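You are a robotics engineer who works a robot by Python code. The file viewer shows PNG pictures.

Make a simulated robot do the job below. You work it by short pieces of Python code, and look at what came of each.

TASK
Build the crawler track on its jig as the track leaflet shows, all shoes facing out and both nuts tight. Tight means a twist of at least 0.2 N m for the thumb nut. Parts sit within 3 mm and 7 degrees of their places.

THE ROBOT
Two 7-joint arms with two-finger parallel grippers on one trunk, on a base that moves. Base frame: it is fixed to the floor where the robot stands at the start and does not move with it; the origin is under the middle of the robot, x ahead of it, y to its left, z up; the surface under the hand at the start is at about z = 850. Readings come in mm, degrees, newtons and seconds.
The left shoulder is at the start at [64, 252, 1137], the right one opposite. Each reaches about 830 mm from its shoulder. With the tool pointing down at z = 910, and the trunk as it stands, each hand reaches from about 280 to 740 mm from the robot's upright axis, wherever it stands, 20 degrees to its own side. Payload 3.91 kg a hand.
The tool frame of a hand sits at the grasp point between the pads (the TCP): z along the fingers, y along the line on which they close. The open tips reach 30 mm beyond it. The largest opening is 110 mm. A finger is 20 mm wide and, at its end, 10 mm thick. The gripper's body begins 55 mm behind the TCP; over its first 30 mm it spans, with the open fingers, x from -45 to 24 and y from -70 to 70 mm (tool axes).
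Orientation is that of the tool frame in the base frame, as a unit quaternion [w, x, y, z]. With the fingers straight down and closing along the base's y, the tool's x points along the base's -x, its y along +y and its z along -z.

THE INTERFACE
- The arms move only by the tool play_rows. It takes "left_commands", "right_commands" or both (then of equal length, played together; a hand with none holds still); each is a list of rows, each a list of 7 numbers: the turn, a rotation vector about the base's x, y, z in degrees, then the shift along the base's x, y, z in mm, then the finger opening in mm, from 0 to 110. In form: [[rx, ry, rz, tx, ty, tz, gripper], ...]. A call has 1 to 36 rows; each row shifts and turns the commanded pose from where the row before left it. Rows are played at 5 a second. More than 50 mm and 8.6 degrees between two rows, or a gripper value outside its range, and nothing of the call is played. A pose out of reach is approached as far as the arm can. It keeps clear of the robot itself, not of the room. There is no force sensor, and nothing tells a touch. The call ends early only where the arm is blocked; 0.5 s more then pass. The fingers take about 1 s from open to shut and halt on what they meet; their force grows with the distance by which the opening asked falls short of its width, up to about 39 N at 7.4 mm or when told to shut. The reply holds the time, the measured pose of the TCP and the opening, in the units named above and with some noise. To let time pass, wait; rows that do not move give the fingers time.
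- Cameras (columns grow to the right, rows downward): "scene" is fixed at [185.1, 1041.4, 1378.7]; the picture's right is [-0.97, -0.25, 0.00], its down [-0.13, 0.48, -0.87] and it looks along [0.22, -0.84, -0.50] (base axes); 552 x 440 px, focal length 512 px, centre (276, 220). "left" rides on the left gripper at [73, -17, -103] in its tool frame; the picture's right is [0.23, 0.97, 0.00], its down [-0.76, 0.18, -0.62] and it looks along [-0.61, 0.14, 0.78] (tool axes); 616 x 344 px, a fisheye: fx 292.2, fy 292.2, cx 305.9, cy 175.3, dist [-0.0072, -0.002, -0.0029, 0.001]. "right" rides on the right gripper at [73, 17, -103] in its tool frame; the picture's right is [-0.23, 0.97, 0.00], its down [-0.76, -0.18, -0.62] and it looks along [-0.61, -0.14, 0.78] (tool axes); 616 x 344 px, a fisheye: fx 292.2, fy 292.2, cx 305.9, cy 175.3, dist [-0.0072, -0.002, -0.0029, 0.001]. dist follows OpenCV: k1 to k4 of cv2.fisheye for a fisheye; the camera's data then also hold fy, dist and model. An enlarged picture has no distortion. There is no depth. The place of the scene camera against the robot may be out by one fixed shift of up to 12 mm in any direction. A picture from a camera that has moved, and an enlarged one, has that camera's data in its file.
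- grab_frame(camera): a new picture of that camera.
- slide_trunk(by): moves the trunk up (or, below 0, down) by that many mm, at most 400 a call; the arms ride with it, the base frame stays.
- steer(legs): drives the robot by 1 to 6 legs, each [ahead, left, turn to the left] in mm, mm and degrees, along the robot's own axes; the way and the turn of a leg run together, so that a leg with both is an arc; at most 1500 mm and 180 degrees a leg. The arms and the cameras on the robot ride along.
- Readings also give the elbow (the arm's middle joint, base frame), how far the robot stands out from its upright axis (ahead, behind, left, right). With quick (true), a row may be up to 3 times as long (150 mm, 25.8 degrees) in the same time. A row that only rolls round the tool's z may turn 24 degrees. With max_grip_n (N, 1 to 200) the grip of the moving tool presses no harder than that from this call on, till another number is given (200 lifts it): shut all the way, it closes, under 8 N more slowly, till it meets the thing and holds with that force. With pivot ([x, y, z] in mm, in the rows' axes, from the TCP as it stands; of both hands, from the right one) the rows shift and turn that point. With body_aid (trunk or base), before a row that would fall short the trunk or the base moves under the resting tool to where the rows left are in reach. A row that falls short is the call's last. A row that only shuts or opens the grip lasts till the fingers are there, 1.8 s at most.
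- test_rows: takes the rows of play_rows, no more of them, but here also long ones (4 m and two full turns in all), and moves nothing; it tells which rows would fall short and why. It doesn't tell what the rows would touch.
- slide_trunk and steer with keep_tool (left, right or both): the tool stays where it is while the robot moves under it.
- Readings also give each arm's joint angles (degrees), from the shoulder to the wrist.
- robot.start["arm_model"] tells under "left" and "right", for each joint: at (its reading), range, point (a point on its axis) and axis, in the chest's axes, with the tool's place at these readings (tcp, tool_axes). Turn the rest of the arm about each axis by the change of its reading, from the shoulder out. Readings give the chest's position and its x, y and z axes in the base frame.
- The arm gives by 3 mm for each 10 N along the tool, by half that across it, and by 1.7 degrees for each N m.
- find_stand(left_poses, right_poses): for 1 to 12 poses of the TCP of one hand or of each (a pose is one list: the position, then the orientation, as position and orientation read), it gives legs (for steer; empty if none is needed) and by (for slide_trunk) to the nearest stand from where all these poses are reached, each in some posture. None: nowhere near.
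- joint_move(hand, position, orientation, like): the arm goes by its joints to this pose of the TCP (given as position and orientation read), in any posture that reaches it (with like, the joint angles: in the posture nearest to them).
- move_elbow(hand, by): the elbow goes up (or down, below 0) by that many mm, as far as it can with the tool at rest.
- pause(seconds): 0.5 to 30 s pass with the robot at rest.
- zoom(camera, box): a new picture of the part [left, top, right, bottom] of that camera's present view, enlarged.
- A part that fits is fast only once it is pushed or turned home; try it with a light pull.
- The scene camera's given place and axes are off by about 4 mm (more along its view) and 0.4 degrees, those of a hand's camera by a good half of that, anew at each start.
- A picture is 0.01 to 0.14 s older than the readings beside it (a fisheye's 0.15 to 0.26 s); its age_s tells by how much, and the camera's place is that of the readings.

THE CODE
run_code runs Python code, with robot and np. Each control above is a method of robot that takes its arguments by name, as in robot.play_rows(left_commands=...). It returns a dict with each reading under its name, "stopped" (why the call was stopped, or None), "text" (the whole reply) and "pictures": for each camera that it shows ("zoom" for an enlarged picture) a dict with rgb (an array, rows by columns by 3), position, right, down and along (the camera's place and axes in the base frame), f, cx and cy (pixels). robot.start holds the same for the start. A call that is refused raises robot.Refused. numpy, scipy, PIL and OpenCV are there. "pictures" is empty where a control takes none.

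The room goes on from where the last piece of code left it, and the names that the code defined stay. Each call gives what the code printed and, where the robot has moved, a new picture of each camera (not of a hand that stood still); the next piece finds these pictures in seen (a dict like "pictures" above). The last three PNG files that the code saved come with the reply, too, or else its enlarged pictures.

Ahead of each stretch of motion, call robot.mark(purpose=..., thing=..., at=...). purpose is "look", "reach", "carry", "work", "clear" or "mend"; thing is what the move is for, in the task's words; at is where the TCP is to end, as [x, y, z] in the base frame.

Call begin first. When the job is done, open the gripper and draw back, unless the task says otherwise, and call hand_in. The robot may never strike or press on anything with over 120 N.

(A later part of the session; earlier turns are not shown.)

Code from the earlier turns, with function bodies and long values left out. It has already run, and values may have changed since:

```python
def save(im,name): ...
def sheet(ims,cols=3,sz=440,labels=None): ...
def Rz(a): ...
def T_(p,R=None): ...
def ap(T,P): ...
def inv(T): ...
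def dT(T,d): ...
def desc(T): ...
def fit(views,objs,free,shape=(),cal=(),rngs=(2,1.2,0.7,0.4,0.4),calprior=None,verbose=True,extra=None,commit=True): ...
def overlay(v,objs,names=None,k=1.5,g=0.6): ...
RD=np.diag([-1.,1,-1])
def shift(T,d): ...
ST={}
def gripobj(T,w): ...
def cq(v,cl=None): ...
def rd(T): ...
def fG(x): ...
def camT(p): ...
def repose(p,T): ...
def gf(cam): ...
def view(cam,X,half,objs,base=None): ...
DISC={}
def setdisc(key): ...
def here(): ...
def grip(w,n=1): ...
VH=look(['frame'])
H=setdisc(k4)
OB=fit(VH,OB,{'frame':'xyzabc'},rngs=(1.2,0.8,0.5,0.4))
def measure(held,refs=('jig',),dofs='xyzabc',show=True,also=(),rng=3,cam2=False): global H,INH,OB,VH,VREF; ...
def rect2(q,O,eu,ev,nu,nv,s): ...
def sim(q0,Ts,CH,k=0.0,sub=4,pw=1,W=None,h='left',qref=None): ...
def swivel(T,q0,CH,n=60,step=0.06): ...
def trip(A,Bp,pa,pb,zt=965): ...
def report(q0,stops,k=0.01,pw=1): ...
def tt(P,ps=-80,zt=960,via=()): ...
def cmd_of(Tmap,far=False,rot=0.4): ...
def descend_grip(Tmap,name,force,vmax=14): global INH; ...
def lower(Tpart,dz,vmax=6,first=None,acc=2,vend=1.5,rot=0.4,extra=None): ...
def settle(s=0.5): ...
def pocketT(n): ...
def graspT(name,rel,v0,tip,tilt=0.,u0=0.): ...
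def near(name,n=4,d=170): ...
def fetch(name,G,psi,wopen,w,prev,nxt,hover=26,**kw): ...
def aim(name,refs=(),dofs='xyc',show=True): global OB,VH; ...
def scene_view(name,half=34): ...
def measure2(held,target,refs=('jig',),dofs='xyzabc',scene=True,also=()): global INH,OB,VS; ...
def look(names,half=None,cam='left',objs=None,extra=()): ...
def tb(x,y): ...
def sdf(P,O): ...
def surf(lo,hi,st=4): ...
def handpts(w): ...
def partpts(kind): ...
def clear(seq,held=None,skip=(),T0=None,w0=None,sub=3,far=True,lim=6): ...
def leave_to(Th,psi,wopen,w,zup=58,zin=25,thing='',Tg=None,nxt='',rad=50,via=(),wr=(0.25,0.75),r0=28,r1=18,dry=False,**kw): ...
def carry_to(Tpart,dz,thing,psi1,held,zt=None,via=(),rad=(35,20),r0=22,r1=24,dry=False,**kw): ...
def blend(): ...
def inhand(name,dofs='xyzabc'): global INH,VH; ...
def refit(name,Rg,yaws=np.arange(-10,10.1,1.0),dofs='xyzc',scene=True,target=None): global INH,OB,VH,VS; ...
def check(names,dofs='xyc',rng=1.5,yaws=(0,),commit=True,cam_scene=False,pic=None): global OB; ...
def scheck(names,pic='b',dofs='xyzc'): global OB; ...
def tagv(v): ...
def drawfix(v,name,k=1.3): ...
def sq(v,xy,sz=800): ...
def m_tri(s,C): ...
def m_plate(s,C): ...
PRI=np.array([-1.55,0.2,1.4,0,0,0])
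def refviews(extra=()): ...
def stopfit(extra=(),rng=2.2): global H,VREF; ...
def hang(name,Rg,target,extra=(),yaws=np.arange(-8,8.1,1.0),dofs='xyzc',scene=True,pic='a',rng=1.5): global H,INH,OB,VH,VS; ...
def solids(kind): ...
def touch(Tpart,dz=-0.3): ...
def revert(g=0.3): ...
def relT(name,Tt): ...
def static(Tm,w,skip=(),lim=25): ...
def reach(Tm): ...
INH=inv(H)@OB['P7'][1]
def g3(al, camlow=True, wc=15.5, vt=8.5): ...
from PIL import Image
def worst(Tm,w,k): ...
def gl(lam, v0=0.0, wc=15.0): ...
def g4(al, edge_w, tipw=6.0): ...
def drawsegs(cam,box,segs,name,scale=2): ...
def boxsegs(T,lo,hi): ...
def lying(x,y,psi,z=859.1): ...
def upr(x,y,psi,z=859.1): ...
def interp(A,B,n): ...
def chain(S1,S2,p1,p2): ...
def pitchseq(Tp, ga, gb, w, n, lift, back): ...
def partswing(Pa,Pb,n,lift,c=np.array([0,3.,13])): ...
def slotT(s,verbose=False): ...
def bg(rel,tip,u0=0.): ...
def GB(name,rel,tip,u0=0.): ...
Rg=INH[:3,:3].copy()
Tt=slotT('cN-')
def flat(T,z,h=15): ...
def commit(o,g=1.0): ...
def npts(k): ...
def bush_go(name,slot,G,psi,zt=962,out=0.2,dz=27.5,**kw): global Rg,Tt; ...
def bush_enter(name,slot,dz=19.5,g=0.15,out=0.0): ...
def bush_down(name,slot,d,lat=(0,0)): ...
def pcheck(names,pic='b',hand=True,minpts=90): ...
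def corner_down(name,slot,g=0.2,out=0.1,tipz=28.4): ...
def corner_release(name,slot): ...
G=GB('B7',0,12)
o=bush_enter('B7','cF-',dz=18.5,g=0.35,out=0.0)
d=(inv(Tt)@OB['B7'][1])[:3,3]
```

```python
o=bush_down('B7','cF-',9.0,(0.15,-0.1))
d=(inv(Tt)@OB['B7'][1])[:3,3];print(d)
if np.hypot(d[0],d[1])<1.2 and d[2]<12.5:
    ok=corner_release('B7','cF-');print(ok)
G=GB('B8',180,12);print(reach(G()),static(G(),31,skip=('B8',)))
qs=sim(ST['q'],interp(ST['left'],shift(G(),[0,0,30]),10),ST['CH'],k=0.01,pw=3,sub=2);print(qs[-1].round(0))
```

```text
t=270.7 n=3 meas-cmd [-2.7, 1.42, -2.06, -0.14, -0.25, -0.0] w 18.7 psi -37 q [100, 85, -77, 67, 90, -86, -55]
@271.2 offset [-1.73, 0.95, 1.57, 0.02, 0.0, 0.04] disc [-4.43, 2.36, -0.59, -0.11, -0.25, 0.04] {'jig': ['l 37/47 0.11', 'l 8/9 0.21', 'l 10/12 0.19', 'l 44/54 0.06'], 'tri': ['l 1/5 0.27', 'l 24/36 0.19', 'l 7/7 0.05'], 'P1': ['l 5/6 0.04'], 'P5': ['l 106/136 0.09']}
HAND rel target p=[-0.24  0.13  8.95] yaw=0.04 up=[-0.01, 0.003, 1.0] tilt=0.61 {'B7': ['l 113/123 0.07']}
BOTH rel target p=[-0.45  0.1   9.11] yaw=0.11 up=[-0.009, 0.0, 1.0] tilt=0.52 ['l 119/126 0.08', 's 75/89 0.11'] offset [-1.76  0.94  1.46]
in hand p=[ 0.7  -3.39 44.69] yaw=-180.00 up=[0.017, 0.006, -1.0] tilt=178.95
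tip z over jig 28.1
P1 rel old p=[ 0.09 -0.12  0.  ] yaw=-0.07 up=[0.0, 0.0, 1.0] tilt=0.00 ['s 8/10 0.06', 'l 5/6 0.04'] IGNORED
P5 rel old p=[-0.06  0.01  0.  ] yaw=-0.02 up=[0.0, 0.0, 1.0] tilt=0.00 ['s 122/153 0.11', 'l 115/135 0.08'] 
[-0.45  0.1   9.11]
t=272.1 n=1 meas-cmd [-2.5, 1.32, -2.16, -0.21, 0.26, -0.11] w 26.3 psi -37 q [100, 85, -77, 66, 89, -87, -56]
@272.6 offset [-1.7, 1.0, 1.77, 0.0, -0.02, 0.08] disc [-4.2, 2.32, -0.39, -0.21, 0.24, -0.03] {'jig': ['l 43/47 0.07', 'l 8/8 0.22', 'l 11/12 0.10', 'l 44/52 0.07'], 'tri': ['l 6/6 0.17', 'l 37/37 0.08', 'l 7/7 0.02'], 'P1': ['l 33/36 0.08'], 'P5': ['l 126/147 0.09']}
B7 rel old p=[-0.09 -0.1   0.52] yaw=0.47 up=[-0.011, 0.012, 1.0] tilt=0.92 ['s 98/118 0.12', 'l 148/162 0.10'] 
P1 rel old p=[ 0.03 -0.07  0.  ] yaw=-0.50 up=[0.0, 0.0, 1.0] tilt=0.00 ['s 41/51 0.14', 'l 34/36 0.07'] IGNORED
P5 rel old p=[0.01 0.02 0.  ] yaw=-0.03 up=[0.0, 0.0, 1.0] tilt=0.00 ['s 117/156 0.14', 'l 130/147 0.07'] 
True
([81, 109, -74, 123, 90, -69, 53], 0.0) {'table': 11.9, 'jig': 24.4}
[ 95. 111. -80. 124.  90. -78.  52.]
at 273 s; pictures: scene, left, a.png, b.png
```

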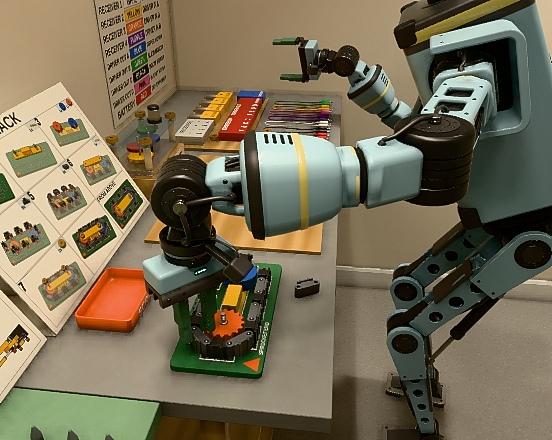

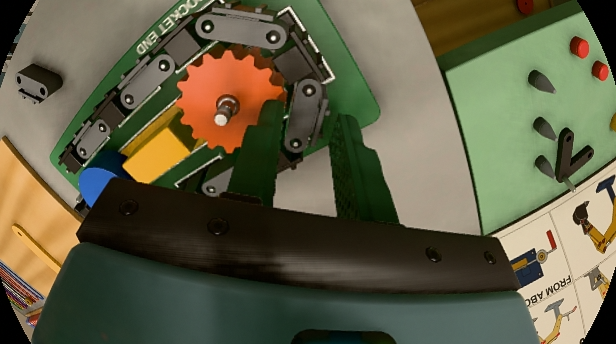

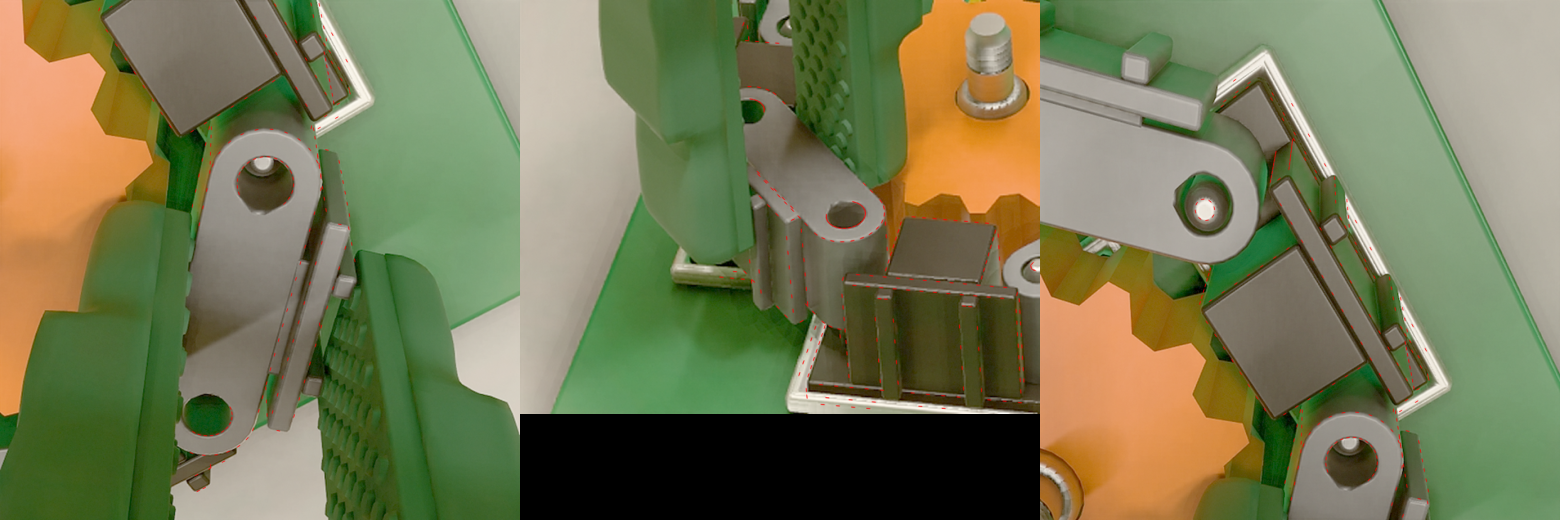

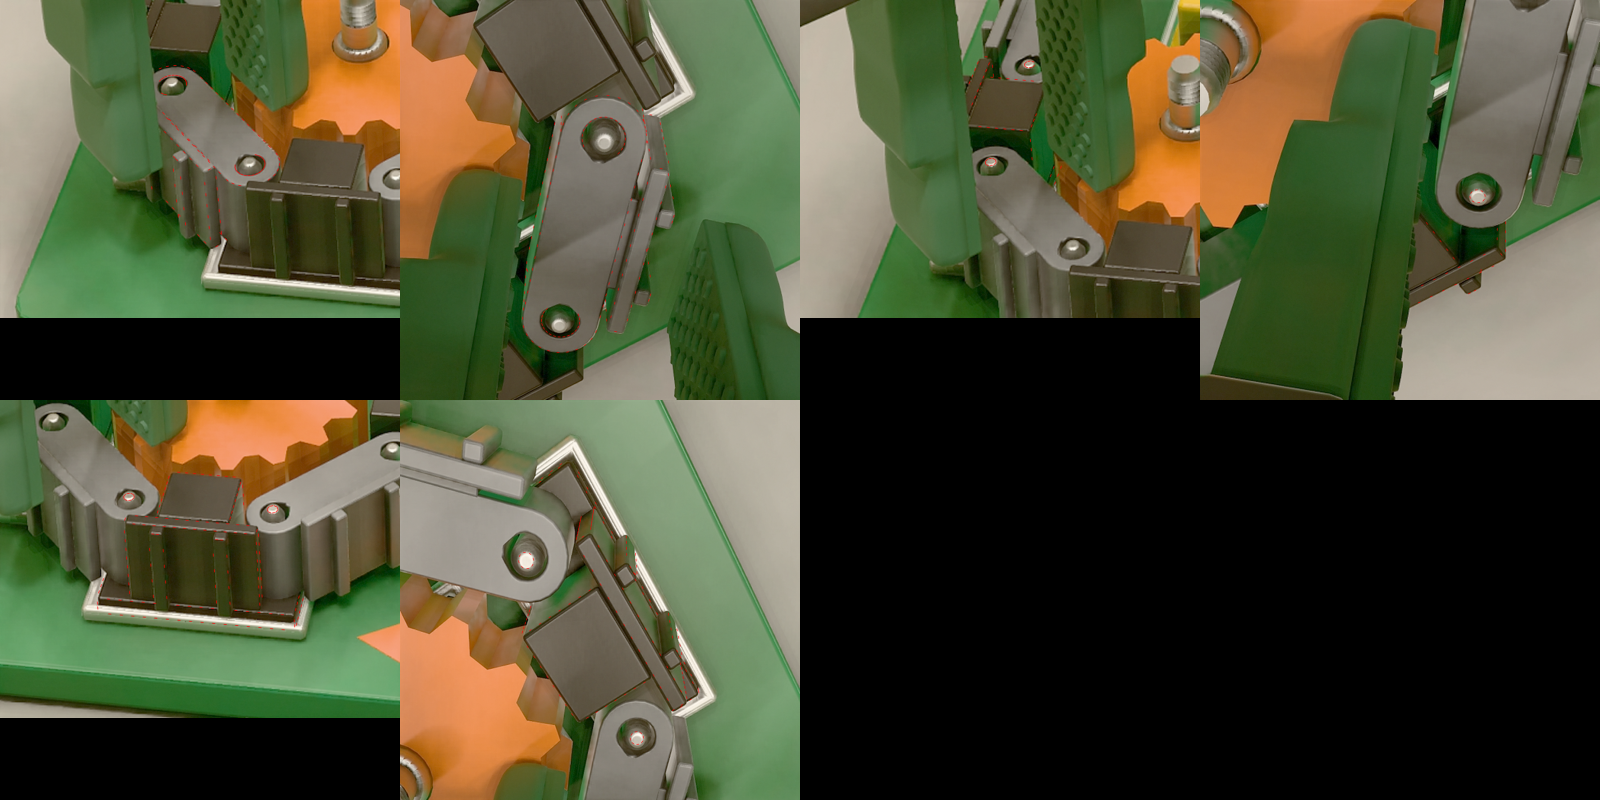

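```python
fetch('B8',G,37.7,26,31,'bush link','bush link',hover=22,zup=40,zin=45,rad=24);settle()
aim('B8');print(desc(inv(OB['B8'][1])@H))
r=robot.zoom(camera='scene',box=[200,85,350,175]);Image.fromarray(r['pictures']['zoom']['rgb']).save('c.png')
```

```text
clearance (mm,row of 14): {}
t=272.9 n=1 meas-cmd [-2.5, 1.32, -2.16, -0.21, 0.26, -0.11] w 26.3 psi -37 q [100, 85, -77, 66, 89, -87, -56]
t=276.3 n=14 meas-cmd [-2.18, 2.39, -2.0, 0.18, 0.18, 0.15] w 29.9 psi 38 q [99, 109, -84, 123, 89, -78, 52]
@276.8 offset [-1.49, 0.54, 0.79, -0.0, -0.0, -0.01] {'B8': ['l 154/181 0.10']}
disc [-3.67, 3.03, -1.01, 0.18, 0.18, 0.14]
B8 p=[296.75 375.61 851.2 ] yaw=-142.19 up=[0.0, 0.0, 1.0] tilt=0.00 | l 161/181 0.09
moved by [-0.02 -0.01  0.    0.    0.    0.14]
p=[-1.78  1.73 63.69] yaw=-0.00 up=[0.001, -0.004, -1.0] tilt=179.75
at 277 s; pictures: scene, left, a.png, c.png
```

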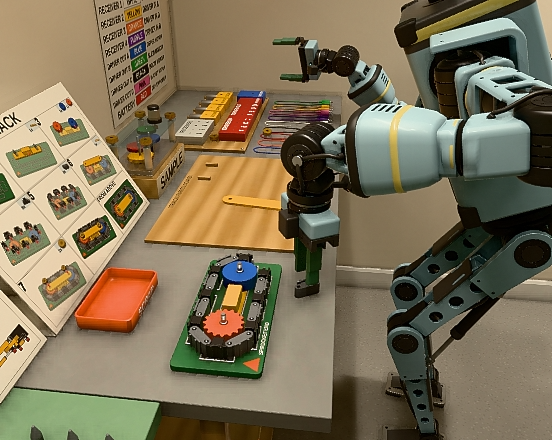

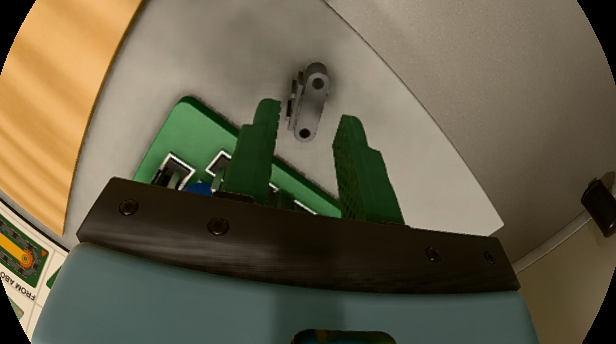

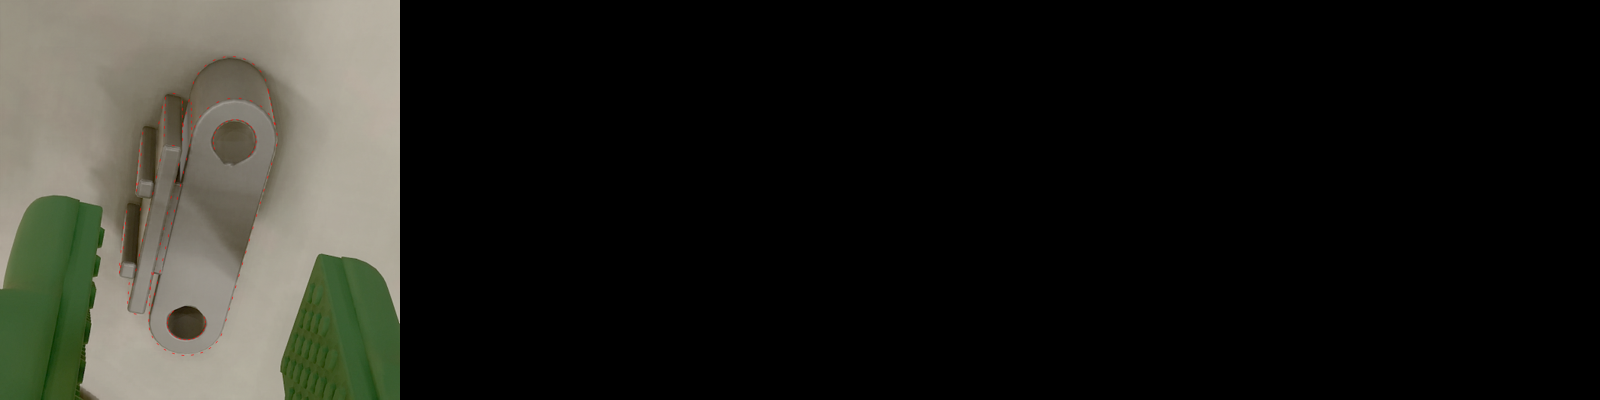

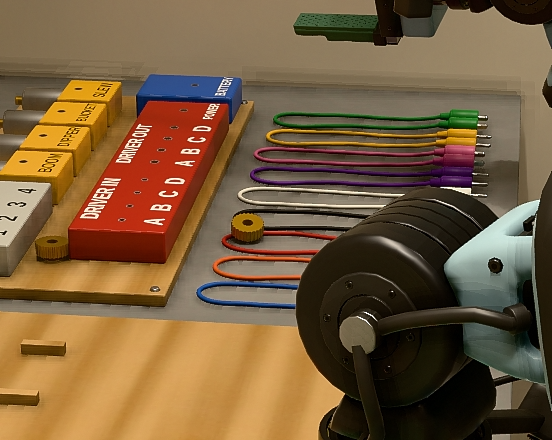

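```python
G=GB('B8',180,11.7)
bush_go('B8','cN+',G,-37.3,zt=954,r1=22,r0=16,out=0.0,rad=(30,14))
```

```text
t=279.0 n=5 meas-cmd [-1.83, 1.34, -1.06, -0.11, 0.25, -0.05] w 19.0 psi 38 q [97, 108, -87, 123, 87, -74, 53]
width 19.0
in hand p=[-0.62  2.92 42.33] yaw=0.13 up=[-0.001, 0.005, -1.0] tilt=179.68 | change [-0.62 -0.38  0.63  0.31  0.07  0.13] {'B8': ['l 137/141 0.09']}
clearance (mm,row of 12): {'part-P3': (5.0, 12), 'part-P2': (5.1, 12)}
t=282.1 n=13 meas-cmd [-3.09, 1.72, -2.16, 0.01, -0.19, -0.08] w 19.0 psi -37 q [97, 95, -73, 114, 90, -86, -18]
@282.6 offset [-1.66, 0.01, 2.09, 0.01, -0.04, -0.01] disc [-4.65, 1.83, -0.47, -0.01, -0.34, -0.09] {'jig': ['l 6/9 0.07', 'l 36/43 0.08', 'l 17/22 0.12', 'l 36/39 0.05'], 'P3': ['l 122/151 0.08'], 'P2': ['l 8/15 0.13']}
HAND rel target p=[ 0.92 -0.66 27.99] yaw=-0.17 up=[0.008, -0.0, 1.0] tilt=0.49 {'B8': ['l 135/142 0.07']}
BOTH rel target p=[ 0.56 -0.73 27.36] yaw=-0.20 up=[0.017, -0.002, 1.0] tilt=0.96 ['l 134/142 0.07', 's 78/92 0.09'] offset [-1.6  -0.    1.93]
in hand p=[-0.92  2.9  42.55] yaw=0.23 up=[0.01, 0.011, -1.0] tilt=179.13
P3 rel old p=[-0.05 -0.35  0.  ] yaw=-0.52 up=[0.0, 0.0, 1.0] tilt=0.00 ['s 67/88 0.19', 'l 130/151 0.08'] 
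P2 rel old p=[0.16 0.37 0.  ] yaw=0.06 up=[0.0, 0.0, 1.0] tilt=0.00 ['s 41/60 0.16', 'l 16/16 0.03'] IGNORED
cN+ span 32.38 in jig p=[ 91.21 -27.03   4.3 ] yaw=-134.89 up=[0.0, 0.0, 1.0] tilt=0.00
NOW rel slot p=[ 0.62 -0.7  27.36] yaw=-0.09 up=[0.017, -0.002, 1.0] tilt=0.96 | in hand change since grip [ 0.3 -0.7  0.1]
at 283 s; pictures: scene, left, a.png, b.png
```

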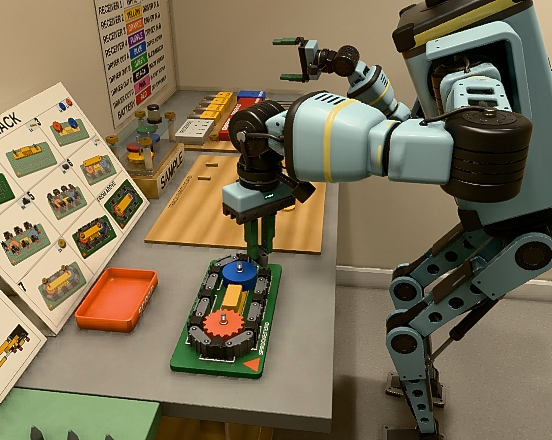

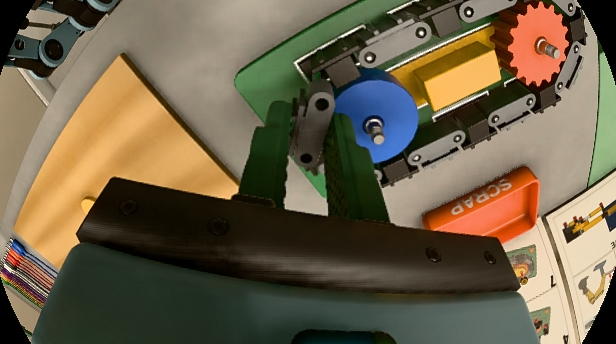

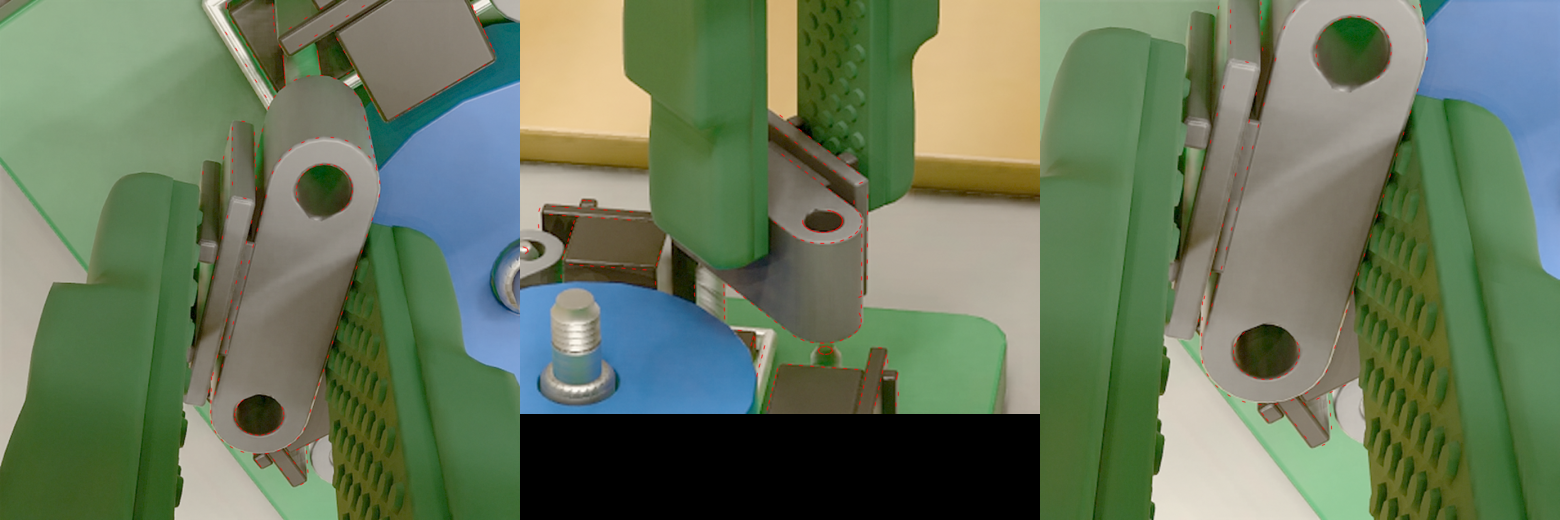

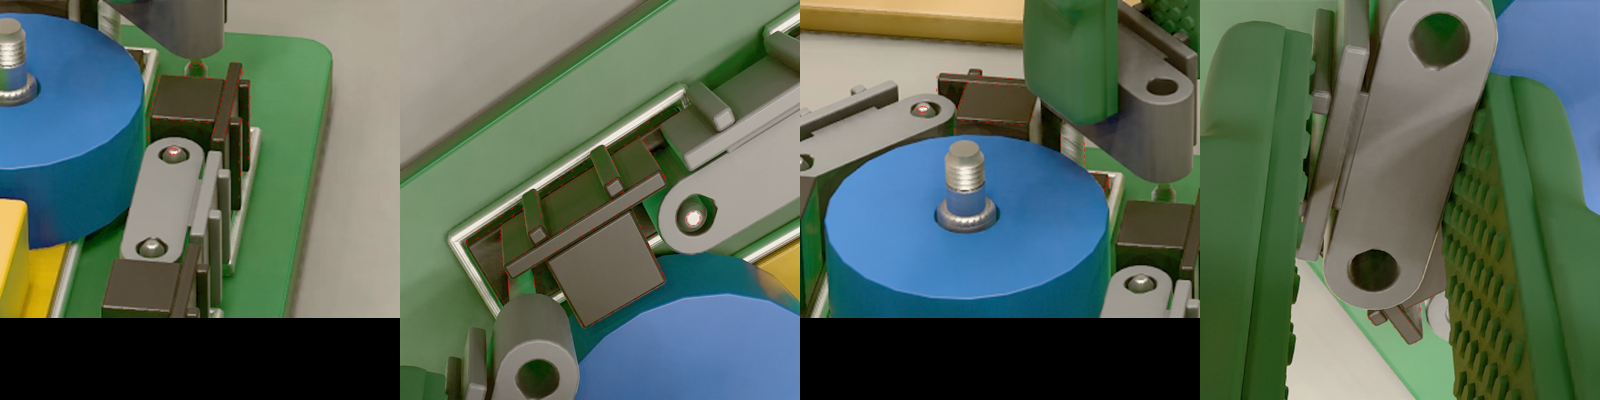

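```python
INH[:3,:3]=Rg;INH[0,3]+=0.15
o=corner_down('B8','cN+',g=0.3,out=0.1,tipz=28.6)
d=(inv(Tt)@OB['B8'][1])[:3,3];print(d)
if np.hypot(d[0],d[1])<1.2 and d[2]<14 and INH[2,2]<-0.999:
    ok=corner_release('B8','cN+');print(ok)
```

```text
t=284.0 n=6 meas-cmd [-1.47, 2.07, -1.5, -0.21, 0.11, -0.0] w 19.0 psi -37 q [96, 95, -74, 113, 89, -84, -19]
@284.5 offset [-2.37, 0.19, 1.61, 0.03, -0.04, -0.02] disc [-3.84, 2.36, 0.11, -0.13, 0.18, -0.02] {'jig': ['l 4/8 0.25', 'l 23/40 0.21', 'l 14/17 0.17', 'l 24/39 0.15'], 'P3': ['l 91/136 0.11'], 'P2': ['l 29/31 0.07']}
HAND rel target p=[ 1.06 -0.58 13.35] yaw=0.14 up=[-0.012, -0.01, 1.0] tilt=0.92 {'B8': ['l 126/137 0.07']}
BOTH rel target p=[ 0.87 -0.63 13.16] yaw=0.10 up=[-0.009, -0.01, 1.0] tilt=0.80 ['l 125/137 0.08', 's 31/74 0.13'] offset [-2.31  0.19  1.59]
in hand p=[-0.23  2.77 41.77] yaw=0.05 up=[-0.008, 0.01, -1.0] tilt=179.27
tip z over jig 29.2
P3 rel old p=[ 0.05 -0.49  0.  ] yaw=0.39 up=[0.0, 0.0, 1.0] tilt=0.00 ['s 52/80 0.14', 'l 121/134 0.05'] 
P2 rel old p=[-0.02 -0.1   0.  ] yaw=-0.76 up=[0.0, 0.0, 1.0] tilt=0.00 ['s 36/41 0.09', 'l 27/31 0.05'] IGNORED
[ 0.87 -0.63 13.16]
t=285.0 n=1 meas-cmd [-1.37, 2.27, -1.4, -0.21, 0.11, -0.0] w 26.2 psi -37 q [96, 95, -74, 113, 89, -84, -19]
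@285.5 offset [-2.48, 0.24, 1.21, 0.06, -0.06, -0.04] disc [-3.85, 2.41, -0.29, -0.14, 0.05, -0.04] {'jig': ['l 28/38 0.14', 'l 12/14 0.10', 'l 33/39 0.06'], 'P3': ['l 116/142 0.13'], 'P2': ['l 74/85 0.15']}
B8 rel old p=[-0.43  0.16  0.49] yaw=-0.34 up=[0.003, -0.007, 1.0] tilt=0.41 ['s 66/69 0.08', 'l 152/158 0.10'] 
P3 rel old p=[ 0.06 -0.22  0.  ] yaw=0.17 up=[0.0, 0.0, 1.0] tilt=0.00 ['s 68/88 0.13', 'l 124/142 0.08'] 
P2 rel old p=[-0.22  0.11  0.  ] yaw=-1.05 up=[0.0, 0.0, 1.0] tilt=0.00 ['s 20/35 0.20', 'l 75/87 0.06'] 
True
at 286 s; pictures: scene, left, a.png, b.png
```

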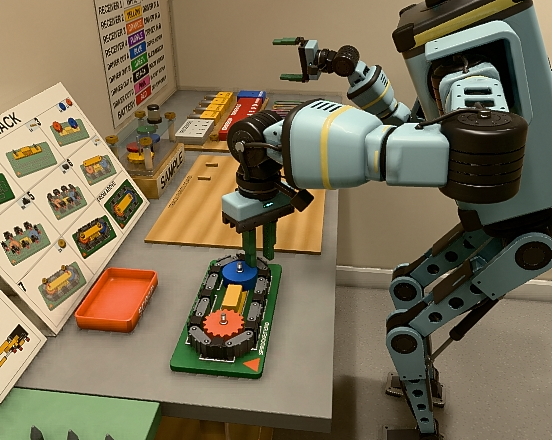

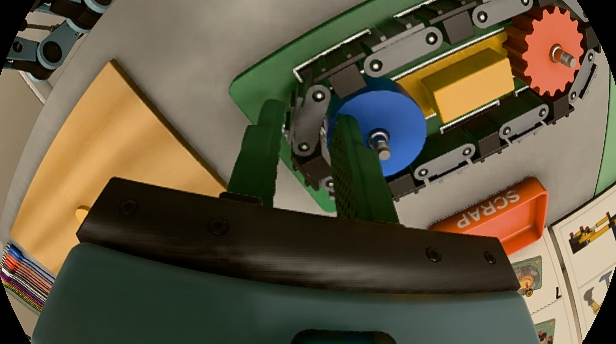

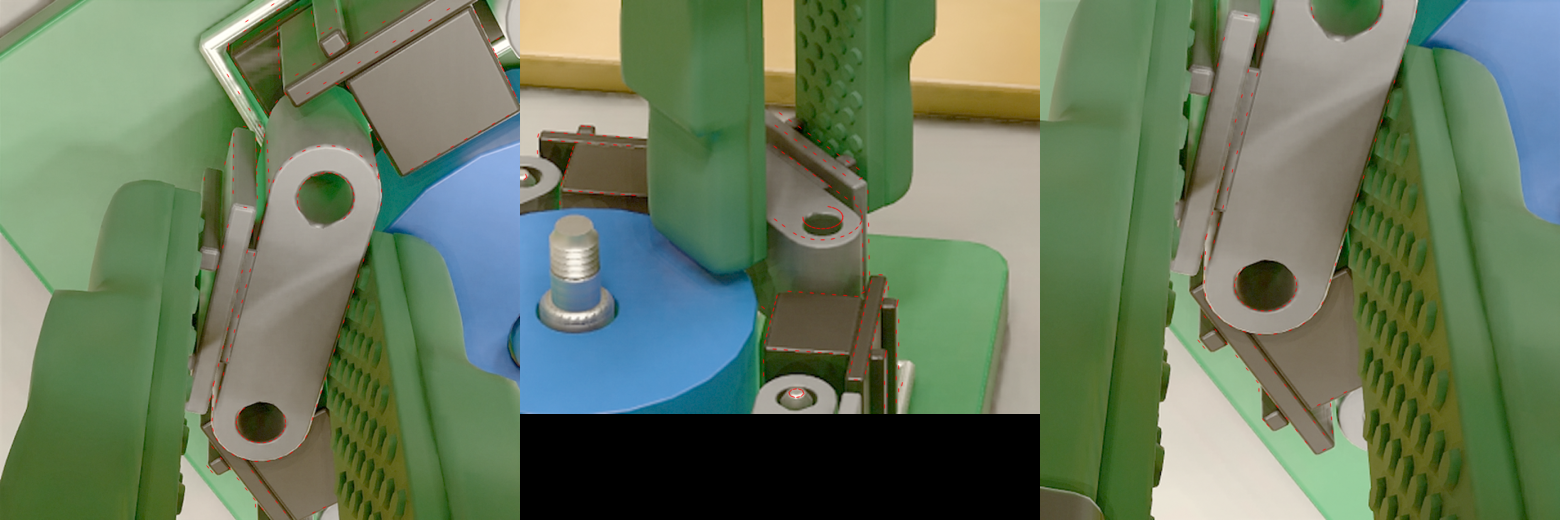

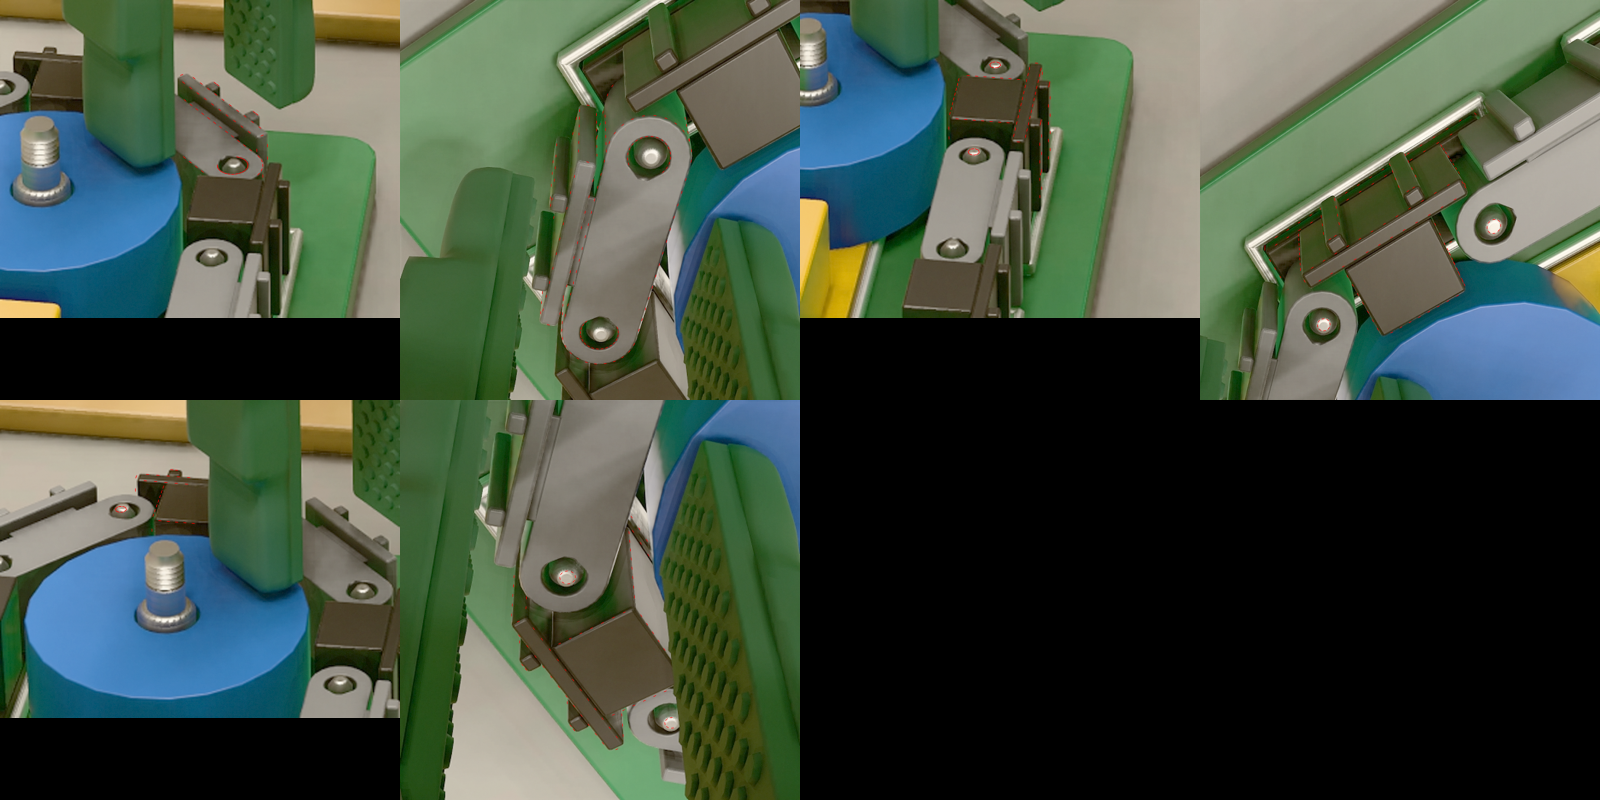

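```python
o=pcheck(['frame'],pic='b');print(desc(inv(OB['jig'][1])@o['frame'][1]))
ims=[]
for box in ([70,140,120,195],[25,250,95,315],[95,175,150,235],[60,205,125,265]):
    ims.append(Image.fromarray(robot.zoom(camera='scene',box=box)['pictures']['zoom']['rgb']))
W=Image.new('RGB',(1120,900))
for i,im in enumerate(ims): W.paste(im,((i%2)*560,(i//2)*450))
W.save('c.png');print(solids('bar'),solids('nut'))
```

```text
frame rel old p=[0.25 0.47 0.  ] yaw=-0.08 up=[0.0, -0.0, 1.0] tilt=0.00 ['s 35/116 0.35', 'l 76/117 0.15', 'l 67/104 0.13', 'l 48/65 0.11'] 
p=[ 0.08  0.13 -0.57] yaw=0.00 up=[0.003, 0.002, 1.0] tilt=0.20
[('c', -64.0, 0, np.float64(16.870476463649563), 0, np.float64(5.546494449708392)), ('c', 64.0, 0, np.float64(16.870476463649563), 0, np.float64(5.546494449708392)), ('b', [-64.0, np.float64(-16.870476463649563), 0], [64.0, np.float64(16.870476463649563), np.float64(5.546494449708392)])] [('c', 0, 0, np.float64(12.604248633390982), np.float64(2.9380546286228677), 12)]
at 286 s; pictures: b.png, c.png
```

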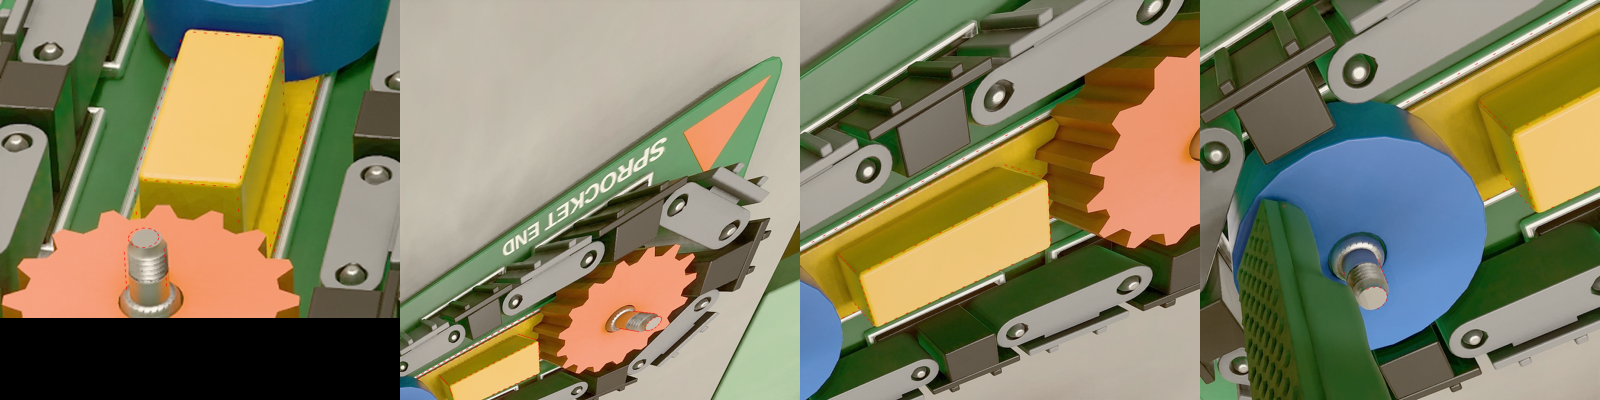

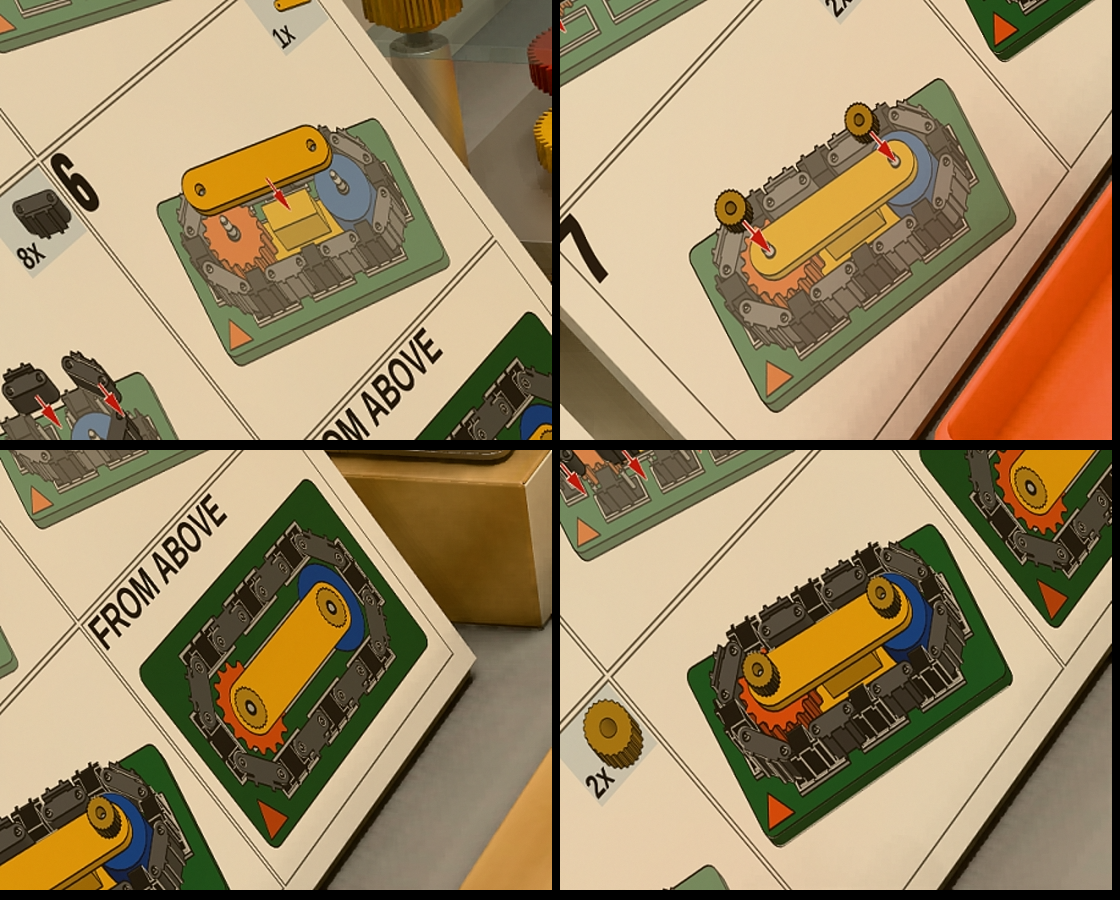

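```python
def studfit(u,hand=True,pic=None,dofs='xy'):
    X=ap(OB['frame'][1],[u,0,38]);vs=[]
    v=view('scene',X,9,['frame']);v['occ']={'g':gripobj(H,ST['w'])};vs.append(v)
    if hand:
        try:
            v=view('left',X,9,['frame'])
            if v: v['occ']={'g':gripobj(ST['left'],ST['w'])};v['tool']=ST['left'].copy();v['t']=ST['r']['t'];v['stop']=VREF[0]['stop'];vs.append(v)
        except Exception as e: print('no hand view',e)
    o=fit(vs,OB,{'frame':dofs},rngs=(1.2,0.8,0.5,0.35),verbose=False)
    p=ap(inv(OB['jig'][1])@o['frame'][1],[u,0,42.9]);print(u,'stud top in jig',p.round(2),fit.info)
    return p,[overlay(v,o,['frame']) for v in vs]
p1,i1=studfit(-64);p2,i2=studfit(64);save(sheet(i1+i2,4,400),'a')
p1s,_=studfit(-64,False);p2s,_=studfit(64,False)
```

```text
-64 stud top in jig [-63.31  -0.2   42.53] {'frame': ['s 32/48 0.16', 'l 26/28 0.10']}
64 stud top in jig [64.35 -0.21 42.13] {'frame': ['s 28/28 0.09', 'l 14/16 0.10']}
-64 stud top in jig [-63.95  -0.44  42.53] {'frame': ['s 44/46 0.04']}
64 stud top in jig [64.68 -0.2  42.13] {'frame': ['s 27/28 0.04']}
at 286 s; pictures: a.png
```

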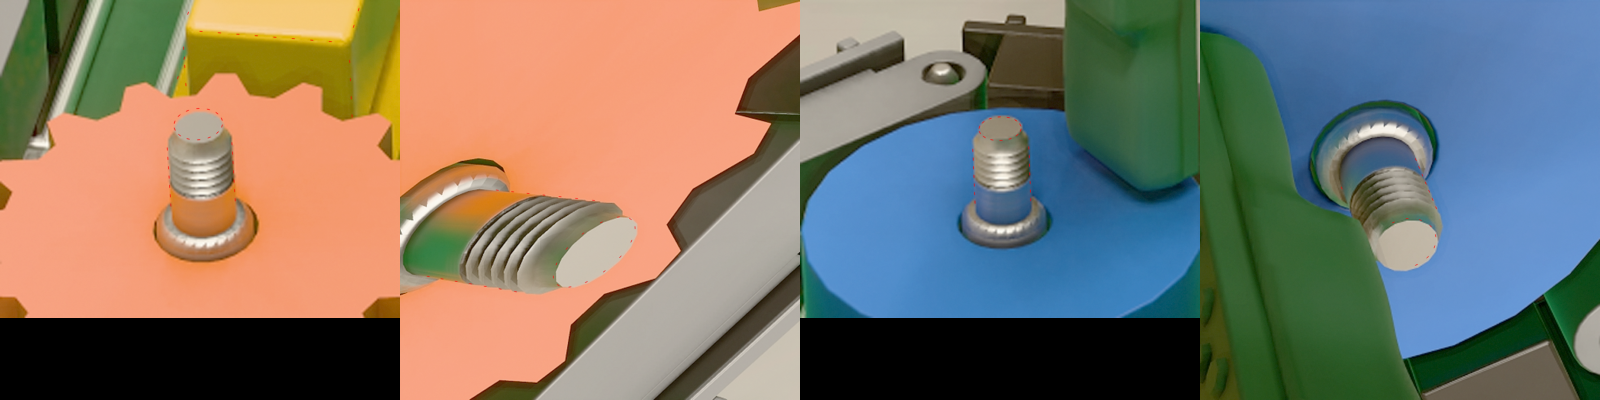

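```python
OB['frame']=('frame',OB['jig'][1]@T_([0.3,-0.25,-0.45],Rz(0.04)))
G=lambda: OB['bar'][1]@T_([-9,0,30.6],RD)
print(reach(G()),static(G(),46,skip=('bar',)))
fetch('bar',G,0.6,26,46,'bush link','top bar',hover=18,zup=36,zin=25,rad=35);settle()
aim('bar');print(desc(inv(OB['bar'][1])@H))
```

```text
([110, 58, -92, 119, 83, -85, 62], 0.0) {'board': 0.5, 'table': 8.3}
clearance (mm,row of 11): {}
t=285.8 n=1 meas-cmd [-1.47, 2.17, -1.5, -0.17, 0.22, -0.0] w 26.2 psi -37 q [96, 95, -74, 113, 89, -84, -19]
t=288.6 n=11 meas-cmd [-3.02, 2.63, -2.86, 0.11, 0.23, 0.06] w 46.3 psi 1 q [100, 58, -78, 120, 82, -93, 62]
@289.1 offset [-1.55, 0.14, -0.14, 0.0, -0.0, 0.06] {'bar': ['l 97/114 0.07', 'l 47/47 0.02']}
disc [-4.67, 2.87, -2.9, 0.12, 0.23, 0.12]
bar p=[459.6  105.57 858.96] yaw=0.60 up=[0.0, 0.0, 1.0] tilt=0.00 | l 102/114 0.07; l 47/47 0.02
moved by [-0.01 -0.    0.    0.    0.   -0.03]
p=[-9.53  2.17 46.4 ] yaw=-179.85 up=[-0.004, 0.002, -1.0] tilt=179.75
at 289 s; pictures: scene, left, a.png
```

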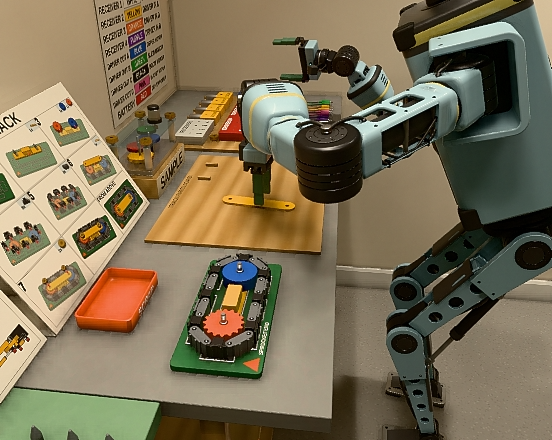

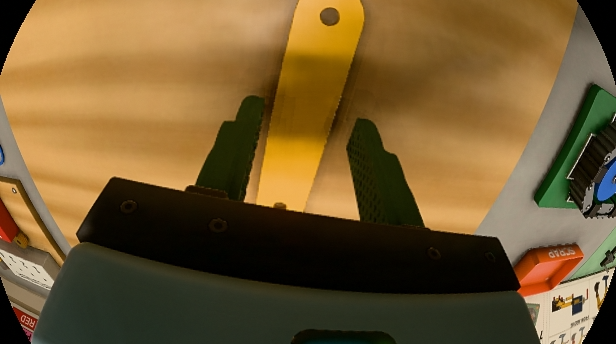

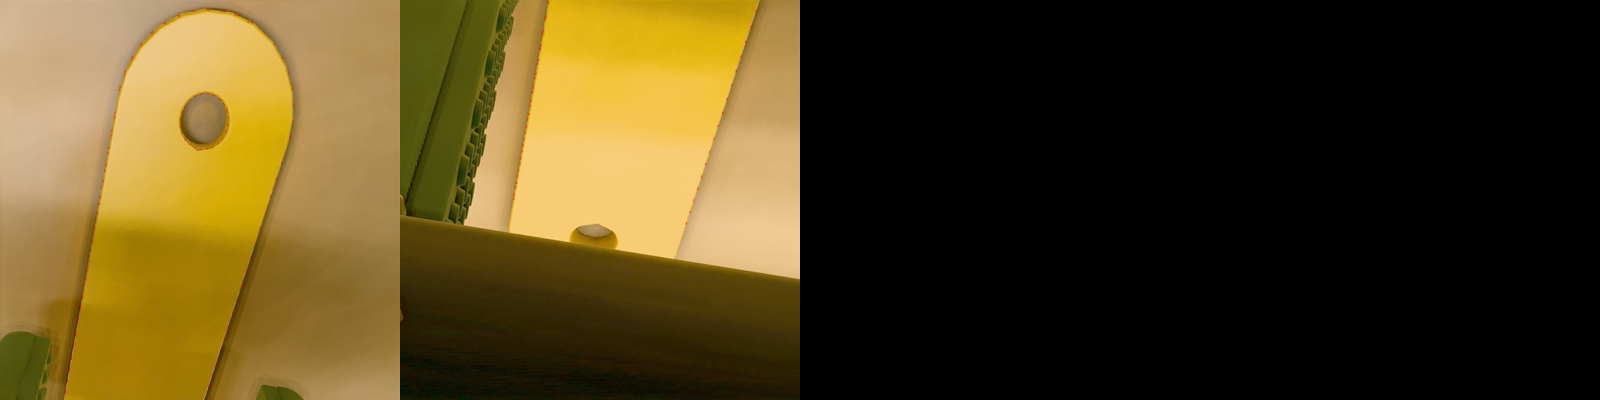

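```python
revert(0.25);DISC['d'][2]=-1.8
G=lambda: OB['bar'][1]@T_([-9,0,30.3],RD)
descend_grip(G(),'bar',30,vmax=8);print(ST['w'])
o=inhand('bar');Rg=INH[:3,:3].copy()
v=view('scene',ap(OB['bar'][1],[-9,0,5]),30,['bar'])
save(sheet([overlay(x,o) for x in VH]+[overlay(v,OB,['bar'])],3,500),'a')
```

```text
t=290.8 n=4 meas-cmd [-3.7, 1.75, -3.86, 0.28, -0.02, 0.25] w 33.6 psi 1 q [98, 57, -78, 120, 79, -91, 62]
33.6
in hand p=[-9.54 -0.6  28.56] yaw=-179.43 up=[0.03, 0.028, -0.999] tilt=177.68 | change [-0.54 -0.6  -1.74  1.57 -1.7   0.6 ] {'bar': ['l 88/98 0.09', 'l 10/10 0.03']}
at 291 s; pictures: scene, left, a.png
```

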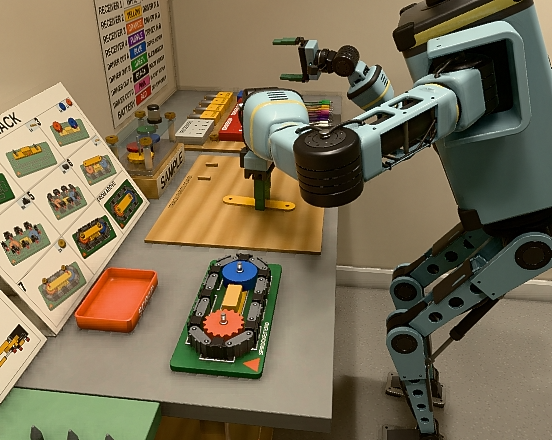

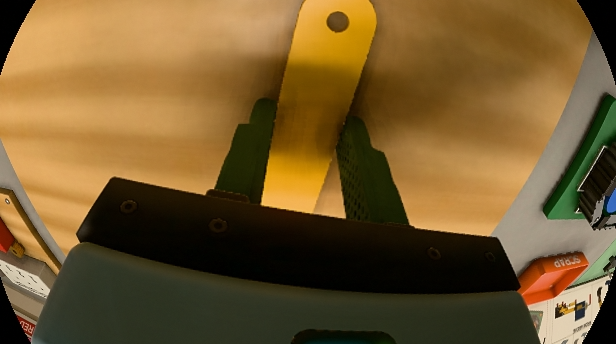

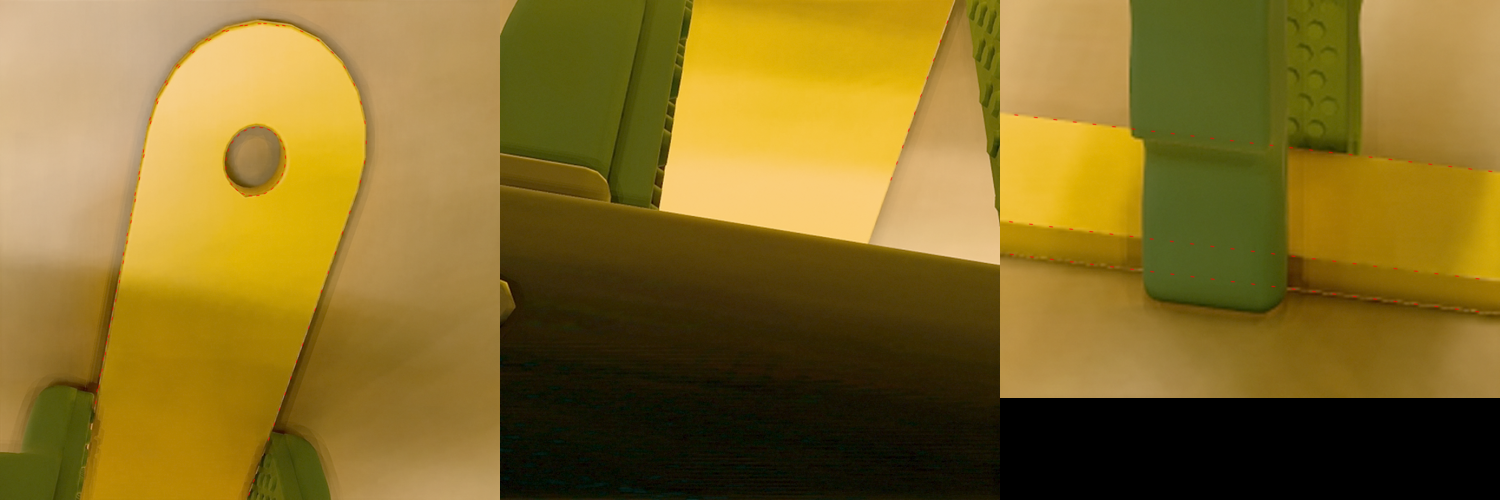

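```python
INH=inv(T_([-9,0,30.0],RD));INH[:3,:3]=(inv(dT(ST['left'],PRI))@OB['bar'][1])[:3,:3]
o=inhand('bar','xyc');Rg=INH[:3,:3].copy()
Tt=OB['frame'][1]@T_([0,0,28.3],Rz(180))
carry_to(Tt,21,'top bar',97.7,'bar',zt=966,r0=30,r1=55,rad=(35,18));settle()
OB['bar']=('bar',dT(ST['left'],PRI)@INH)
stopfit(('P4','P3','P2'));OB['bar']=('bar',H@INH);print(desc(inv(Tt)@OB['bar'][1]))
```

```text
in hand p=[-9.24 -0.18 30.  ] yaw=-179.94 up=[-0.002, 0.004, -1.0] tilt=179.74 | change [-0.24 -0.18 -0.   -0.    0.   -0.14] {'bar': ['l 85/99 0.09', 'l 11/11 0.03']}
clearance (mm,row of 17): {}
t=294.8 n=18 meas-cmd [-2.33, 2.59, -2.28, -0.02, 0.01, -0.2] w 33.6 psi 98 q [94, 93, -70, 95, 91, -88, 100]
@295.3 offset [-1.98, -0.69, 1.36, -0.01, -0.0, -0.04] disc [-4.61, 1.9, -1.12, -0.03, 0.01, -0.24] {'jig': ['l 14/27 0.24', 'l 17/31 0.18'], 'P4': ['l 82/98 0.08'], 'P3': ['l 82/90 0.05']}
p=[ 1.24  0.31 20.57] yaw=-0.24 up=[0.0, -0.0, 1.0] tilt=0.03
at 295 s; pictures: scene, left, 2057_zoom.png, 2060_zoom.png, 2061_zoom.png
```

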